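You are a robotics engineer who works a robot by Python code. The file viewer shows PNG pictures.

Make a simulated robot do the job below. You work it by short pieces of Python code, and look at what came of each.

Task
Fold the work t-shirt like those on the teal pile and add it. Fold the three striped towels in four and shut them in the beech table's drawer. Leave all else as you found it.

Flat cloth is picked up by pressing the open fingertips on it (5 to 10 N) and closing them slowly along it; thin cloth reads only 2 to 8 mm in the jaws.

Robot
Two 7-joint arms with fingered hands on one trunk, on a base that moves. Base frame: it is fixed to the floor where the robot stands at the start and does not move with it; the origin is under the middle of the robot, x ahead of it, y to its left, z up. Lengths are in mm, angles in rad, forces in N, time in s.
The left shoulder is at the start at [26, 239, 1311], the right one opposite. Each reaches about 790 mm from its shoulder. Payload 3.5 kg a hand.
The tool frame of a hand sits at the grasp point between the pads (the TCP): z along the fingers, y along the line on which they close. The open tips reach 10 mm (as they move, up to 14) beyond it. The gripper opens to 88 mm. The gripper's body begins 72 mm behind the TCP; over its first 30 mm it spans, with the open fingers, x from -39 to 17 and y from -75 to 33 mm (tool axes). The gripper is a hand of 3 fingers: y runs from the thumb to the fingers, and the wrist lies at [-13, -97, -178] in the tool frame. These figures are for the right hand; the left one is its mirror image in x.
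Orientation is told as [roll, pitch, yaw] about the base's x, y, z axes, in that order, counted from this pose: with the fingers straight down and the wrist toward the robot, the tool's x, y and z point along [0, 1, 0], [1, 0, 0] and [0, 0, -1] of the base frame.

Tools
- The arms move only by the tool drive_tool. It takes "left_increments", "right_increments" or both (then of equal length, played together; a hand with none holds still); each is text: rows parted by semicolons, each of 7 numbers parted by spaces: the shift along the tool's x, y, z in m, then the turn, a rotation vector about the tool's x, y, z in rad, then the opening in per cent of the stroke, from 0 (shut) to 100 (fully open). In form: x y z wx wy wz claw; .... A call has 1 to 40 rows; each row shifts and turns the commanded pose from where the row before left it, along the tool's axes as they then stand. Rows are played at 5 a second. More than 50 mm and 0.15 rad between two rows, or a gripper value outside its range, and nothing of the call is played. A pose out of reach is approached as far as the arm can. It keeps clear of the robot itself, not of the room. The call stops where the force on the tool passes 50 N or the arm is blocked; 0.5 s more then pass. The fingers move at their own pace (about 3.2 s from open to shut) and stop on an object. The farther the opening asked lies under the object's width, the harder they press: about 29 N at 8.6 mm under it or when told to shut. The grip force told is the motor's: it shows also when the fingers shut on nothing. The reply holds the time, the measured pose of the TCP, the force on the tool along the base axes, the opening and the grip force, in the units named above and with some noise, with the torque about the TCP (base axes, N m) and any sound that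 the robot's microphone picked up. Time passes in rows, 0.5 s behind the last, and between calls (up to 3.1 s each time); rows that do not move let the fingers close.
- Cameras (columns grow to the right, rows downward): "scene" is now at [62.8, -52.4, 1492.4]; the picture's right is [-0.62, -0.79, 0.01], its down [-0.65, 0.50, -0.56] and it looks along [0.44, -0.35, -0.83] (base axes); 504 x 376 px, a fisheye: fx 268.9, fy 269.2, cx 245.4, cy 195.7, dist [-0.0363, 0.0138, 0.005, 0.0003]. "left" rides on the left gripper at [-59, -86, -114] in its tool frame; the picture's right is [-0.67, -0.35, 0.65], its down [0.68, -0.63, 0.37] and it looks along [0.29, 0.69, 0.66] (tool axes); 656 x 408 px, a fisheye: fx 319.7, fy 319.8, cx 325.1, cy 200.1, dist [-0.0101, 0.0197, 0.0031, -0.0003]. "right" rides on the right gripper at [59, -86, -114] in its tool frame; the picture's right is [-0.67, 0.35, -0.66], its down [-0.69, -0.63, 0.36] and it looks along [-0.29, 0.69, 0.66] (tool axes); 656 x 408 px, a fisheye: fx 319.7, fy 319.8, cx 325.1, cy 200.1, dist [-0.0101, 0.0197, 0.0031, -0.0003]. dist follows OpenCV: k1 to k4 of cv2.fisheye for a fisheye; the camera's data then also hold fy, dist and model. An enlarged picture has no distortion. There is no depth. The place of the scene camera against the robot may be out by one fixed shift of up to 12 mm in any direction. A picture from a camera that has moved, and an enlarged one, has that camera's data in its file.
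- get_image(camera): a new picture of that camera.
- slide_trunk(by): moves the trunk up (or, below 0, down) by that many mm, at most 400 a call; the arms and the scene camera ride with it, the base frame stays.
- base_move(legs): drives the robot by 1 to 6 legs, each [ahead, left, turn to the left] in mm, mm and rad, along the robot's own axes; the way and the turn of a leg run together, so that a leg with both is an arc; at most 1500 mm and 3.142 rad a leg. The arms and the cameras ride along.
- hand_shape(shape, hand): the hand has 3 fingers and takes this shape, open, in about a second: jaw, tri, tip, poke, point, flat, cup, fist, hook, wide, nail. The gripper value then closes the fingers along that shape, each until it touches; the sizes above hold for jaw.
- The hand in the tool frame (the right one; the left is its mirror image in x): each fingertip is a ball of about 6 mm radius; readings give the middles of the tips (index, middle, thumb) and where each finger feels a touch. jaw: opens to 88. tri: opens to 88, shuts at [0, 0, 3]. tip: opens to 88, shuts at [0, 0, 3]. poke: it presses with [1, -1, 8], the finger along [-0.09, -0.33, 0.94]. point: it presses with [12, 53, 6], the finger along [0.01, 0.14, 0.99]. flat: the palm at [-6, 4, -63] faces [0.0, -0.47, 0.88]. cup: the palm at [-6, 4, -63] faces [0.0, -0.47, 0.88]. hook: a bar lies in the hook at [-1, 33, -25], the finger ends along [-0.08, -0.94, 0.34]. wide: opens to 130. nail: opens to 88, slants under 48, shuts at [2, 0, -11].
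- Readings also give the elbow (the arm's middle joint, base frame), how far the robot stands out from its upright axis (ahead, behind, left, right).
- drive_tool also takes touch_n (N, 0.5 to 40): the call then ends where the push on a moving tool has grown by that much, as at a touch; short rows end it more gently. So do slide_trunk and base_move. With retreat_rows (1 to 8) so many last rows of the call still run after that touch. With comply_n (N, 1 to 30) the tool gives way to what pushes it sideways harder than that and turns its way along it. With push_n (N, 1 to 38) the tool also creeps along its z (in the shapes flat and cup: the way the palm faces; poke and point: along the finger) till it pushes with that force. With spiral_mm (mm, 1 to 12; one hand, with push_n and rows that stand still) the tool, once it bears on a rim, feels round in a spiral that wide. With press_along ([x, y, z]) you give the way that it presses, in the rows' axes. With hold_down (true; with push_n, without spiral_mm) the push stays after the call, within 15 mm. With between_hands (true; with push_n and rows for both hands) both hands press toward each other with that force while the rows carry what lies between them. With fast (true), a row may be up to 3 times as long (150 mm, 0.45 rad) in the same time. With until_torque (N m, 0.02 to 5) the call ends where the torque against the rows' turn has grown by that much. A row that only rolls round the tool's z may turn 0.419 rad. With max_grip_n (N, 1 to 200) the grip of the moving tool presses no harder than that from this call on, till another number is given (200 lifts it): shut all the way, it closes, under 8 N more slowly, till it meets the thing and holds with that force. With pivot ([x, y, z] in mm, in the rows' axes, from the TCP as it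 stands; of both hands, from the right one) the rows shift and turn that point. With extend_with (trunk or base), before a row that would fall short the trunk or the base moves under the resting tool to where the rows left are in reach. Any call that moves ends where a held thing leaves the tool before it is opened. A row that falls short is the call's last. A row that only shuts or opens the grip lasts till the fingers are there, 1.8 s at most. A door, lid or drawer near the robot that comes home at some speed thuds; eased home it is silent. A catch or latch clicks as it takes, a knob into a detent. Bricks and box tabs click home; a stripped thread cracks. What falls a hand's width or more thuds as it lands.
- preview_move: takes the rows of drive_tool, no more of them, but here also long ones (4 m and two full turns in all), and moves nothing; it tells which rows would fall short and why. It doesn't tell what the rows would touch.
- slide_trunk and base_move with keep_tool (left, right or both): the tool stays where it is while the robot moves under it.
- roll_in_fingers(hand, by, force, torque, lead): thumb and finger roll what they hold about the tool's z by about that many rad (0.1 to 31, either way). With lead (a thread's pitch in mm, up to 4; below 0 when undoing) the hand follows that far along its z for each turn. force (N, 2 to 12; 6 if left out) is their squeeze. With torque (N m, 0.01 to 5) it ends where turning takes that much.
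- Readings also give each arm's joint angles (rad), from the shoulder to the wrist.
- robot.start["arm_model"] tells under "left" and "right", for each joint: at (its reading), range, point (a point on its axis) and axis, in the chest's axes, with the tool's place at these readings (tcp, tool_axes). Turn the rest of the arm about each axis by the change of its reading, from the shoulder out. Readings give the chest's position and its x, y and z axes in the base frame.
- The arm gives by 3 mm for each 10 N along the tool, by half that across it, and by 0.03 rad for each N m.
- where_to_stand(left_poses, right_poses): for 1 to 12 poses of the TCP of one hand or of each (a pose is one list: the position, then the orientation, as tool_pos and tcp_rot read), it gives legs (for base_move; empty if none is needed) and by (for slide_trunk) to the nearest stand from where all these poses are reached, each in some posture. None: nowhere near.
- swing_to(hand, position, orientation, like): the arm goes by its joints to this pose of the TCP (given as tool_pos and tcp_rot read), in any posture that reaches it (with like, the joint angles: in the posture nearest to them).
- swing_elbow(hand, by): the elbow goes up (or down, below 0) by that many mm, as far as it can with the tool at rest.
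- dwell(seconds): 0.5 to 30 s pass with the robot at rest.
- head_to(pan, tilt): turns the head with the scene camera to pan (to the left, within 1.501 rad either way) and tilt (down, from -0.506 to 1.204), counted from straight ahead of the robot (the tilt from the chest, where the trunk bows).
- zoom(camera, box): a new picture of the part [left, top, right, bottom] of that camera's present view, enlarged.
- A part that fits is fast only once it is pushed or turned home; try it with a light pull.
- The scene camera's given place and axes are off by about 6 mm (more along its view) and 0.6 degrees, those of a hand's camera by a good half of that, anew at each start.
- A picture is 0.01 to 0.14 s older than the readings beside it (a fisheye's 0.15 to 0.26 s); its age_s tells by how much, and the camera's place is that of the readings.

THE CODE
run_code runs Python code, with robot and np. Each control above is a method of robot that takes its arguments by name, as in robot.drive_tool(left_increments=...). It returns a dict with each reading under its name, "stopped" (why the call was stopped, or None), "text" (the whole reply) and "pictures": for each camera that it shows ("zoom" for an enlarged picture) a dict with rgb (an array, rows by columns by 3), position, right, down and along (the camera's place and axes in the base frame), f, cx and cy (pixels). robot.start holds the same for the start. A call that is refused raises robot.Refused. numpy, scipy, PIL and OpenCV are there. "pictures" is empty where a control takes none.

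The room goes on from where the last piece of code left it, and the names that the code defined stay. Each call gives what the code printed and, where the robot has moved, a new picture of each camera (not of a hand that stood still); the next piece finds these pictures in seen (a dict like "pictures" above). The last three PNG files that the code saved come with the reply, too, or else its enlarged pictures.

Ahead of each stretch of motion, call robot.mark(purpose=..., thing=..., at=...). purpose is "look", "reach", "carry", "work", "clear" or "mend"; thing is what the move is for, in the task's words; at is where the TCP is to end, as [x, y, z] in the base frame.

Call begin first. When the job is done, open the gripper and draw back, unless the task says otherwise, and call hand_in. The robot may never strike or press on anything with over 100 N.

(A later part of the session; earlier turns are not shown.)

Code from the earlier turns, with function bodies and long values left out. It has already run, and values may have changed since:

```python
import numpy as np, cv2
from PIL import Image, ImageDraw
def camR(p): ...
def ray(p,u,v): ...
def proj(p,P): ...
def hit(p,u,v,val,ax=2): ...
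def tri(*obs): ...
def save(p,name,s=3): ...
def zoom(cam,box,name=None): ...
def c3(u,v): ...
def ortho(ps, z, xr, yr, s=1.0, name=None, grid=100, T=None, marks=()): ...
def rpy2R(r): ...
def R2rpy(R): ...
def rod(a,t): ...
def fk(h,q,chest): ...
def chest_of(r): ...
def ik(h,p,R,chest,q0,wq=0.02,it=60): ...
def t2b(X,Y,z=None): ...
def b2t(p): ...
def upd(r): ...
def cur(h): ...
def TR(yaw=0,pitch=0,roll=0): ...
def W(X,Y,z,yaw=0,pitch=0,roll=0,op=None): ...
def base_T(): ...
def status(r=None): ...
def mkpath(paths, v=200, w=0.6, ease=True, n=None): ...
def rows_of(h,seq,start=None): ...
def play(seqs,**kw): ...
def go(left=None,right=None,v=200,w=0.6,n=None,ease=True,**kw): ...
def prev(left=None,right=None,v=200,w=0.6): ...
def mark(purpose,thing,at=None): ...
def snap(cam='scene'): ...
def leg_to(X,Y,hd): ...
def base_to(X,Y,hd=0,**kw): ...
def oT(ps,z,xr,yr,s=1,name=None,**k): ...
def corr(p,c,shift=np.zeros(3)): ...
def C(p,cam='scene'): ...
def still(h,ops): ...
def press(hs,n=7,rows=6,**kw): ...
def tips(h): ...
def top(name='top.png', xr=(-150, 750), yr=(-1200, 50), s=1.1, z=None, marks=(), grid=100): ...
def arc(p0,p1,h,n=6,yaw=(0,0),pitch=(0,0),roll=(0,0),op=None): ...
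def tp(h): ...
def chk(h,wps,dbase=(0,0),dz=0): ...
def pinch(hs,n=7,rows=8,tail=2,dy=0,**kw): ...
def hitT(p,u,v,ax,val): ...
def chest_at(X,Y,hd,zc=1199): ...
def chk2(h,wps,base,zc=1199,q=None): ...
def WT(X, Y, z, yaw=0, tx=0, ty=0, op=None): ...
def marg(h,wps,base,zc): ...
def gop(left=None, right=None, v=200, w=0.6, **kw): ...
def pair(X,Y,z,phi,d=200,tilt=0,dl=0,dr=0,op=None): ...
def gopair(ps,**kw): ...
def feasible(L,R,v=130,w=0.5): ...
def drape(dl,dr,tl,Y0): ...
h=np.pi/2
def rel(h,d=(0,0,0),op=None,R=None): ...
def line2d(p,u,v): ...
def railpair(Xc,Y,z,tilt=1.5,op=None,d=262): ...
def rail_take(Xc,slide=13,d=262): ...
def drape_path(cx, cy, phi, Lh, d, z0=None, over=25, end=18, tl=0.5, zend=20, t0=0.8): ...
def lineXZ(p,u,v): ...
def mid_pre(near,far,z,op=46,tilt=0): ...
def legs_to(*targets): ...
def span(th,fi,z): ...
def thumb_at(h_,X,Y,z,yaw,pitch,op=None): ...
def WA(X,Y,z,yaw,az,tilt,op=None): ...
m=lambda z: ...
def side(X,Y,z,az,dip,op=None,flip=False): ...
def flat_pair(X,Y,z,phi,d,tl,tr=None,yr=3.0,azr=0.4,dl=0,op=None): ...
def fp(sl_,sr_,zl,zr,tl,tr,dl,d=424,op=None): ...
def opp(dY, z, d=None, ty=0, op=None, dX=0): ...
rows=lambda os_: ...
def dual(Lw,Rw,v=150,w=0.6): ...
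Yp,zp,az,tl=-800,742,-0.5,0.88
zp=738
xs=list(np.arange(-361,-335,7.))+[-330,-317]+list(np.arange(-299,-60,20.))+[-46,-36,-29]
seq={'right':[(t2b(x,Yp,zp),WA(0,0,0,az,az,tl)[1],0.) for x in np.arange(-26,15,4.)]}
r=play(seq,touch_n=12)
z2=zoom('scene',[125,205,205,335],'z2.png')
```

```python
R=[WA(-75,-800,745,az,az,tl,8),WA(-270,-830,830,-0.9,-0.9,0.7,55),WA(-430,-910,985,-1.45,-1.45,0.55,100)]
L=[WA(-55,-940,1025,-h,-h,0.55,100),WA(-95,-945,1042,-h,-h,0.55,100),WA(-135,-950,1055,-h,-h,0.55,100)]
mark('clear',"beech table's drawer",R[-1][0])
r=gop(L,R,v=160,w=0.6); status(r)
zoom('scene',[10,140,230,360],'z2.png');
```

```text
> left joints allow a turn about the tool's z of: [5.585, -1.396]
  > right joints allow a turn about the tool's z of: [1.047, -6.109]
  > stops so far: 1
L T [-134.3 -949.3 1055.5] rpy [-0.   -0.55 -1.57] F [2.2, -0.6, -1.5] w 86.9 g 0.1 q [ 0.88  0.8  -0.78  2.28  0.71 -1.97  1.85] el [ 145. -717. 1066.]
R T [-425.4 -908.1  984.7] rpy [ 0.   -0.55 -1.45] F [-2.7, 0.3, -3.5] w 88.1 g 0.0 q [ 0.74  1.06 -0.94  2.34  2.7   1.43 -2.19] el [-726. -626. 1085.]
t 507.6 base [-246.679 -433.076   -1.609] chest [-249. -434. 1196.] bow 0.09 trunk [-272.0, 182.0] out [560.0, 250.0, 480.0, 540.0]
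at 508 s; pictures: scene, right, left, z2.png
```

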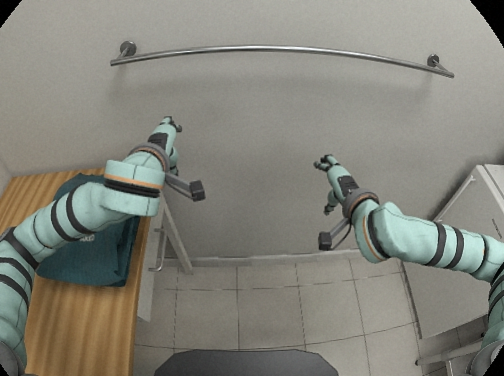

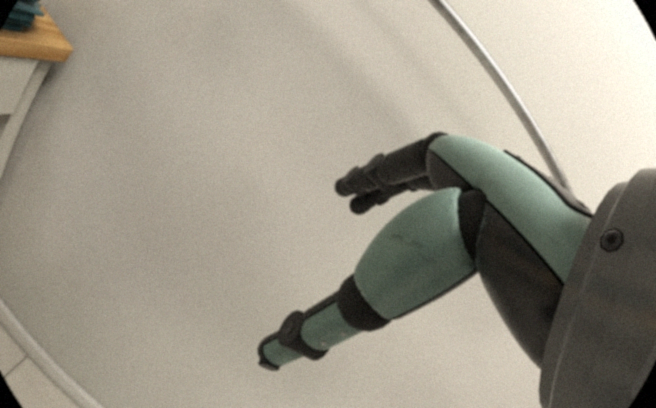

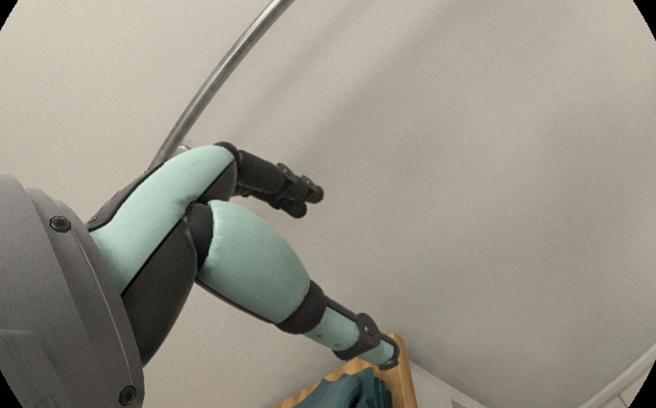

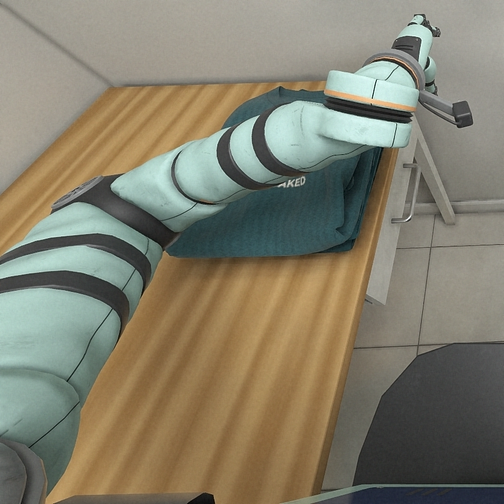

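```python
ps=top('top.png',(-150,120),(-1130,-690),2.0,z=737,grid=50)
zoom('scene',[20,160,210,340],'z2.png');
status()
```

```text
L T [-134.3 -949.3 1055.5] rpy [-0.   -0.55 -1.57] F [2.2, -0.6, -1.5] w 86.9 g 0.1 q [ 0.88  0.8  -0.78  2.28  0.71 -1.97  1.85] el [ 145. -717. 1066.]
R T [-425.4 -908.1  984.7] rpy [ 0.   -0.55 -1.45] F [-2.7, 0.3, -3.5] w 88.1 g 0.0 q [ 0.74  1.06 -0.94  2.34  2.7   1.43 -2.19] el [-726. -626. 1085.]
t 507.6 base [-246.679 -433.076   -1.609] chest [-249. -434. 1196.] bow 0.09 trunk [-272.0, 182.0] out [560.0, 250.0, 480.0, 540.0]
at 508 s; pictures: top.png, z2.png
```

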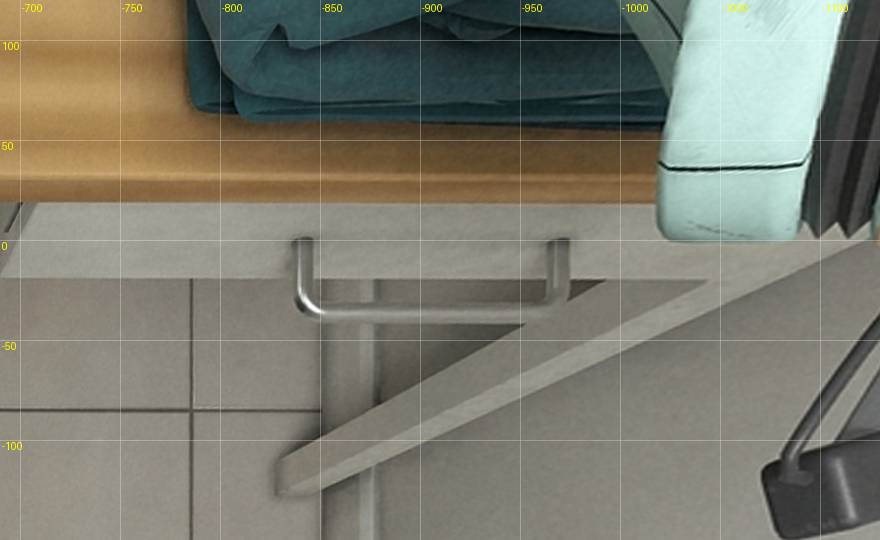

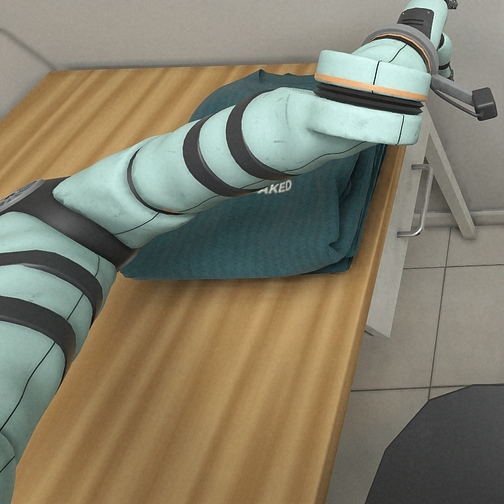

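Request:
hand_in()

```text
Handed in.
```

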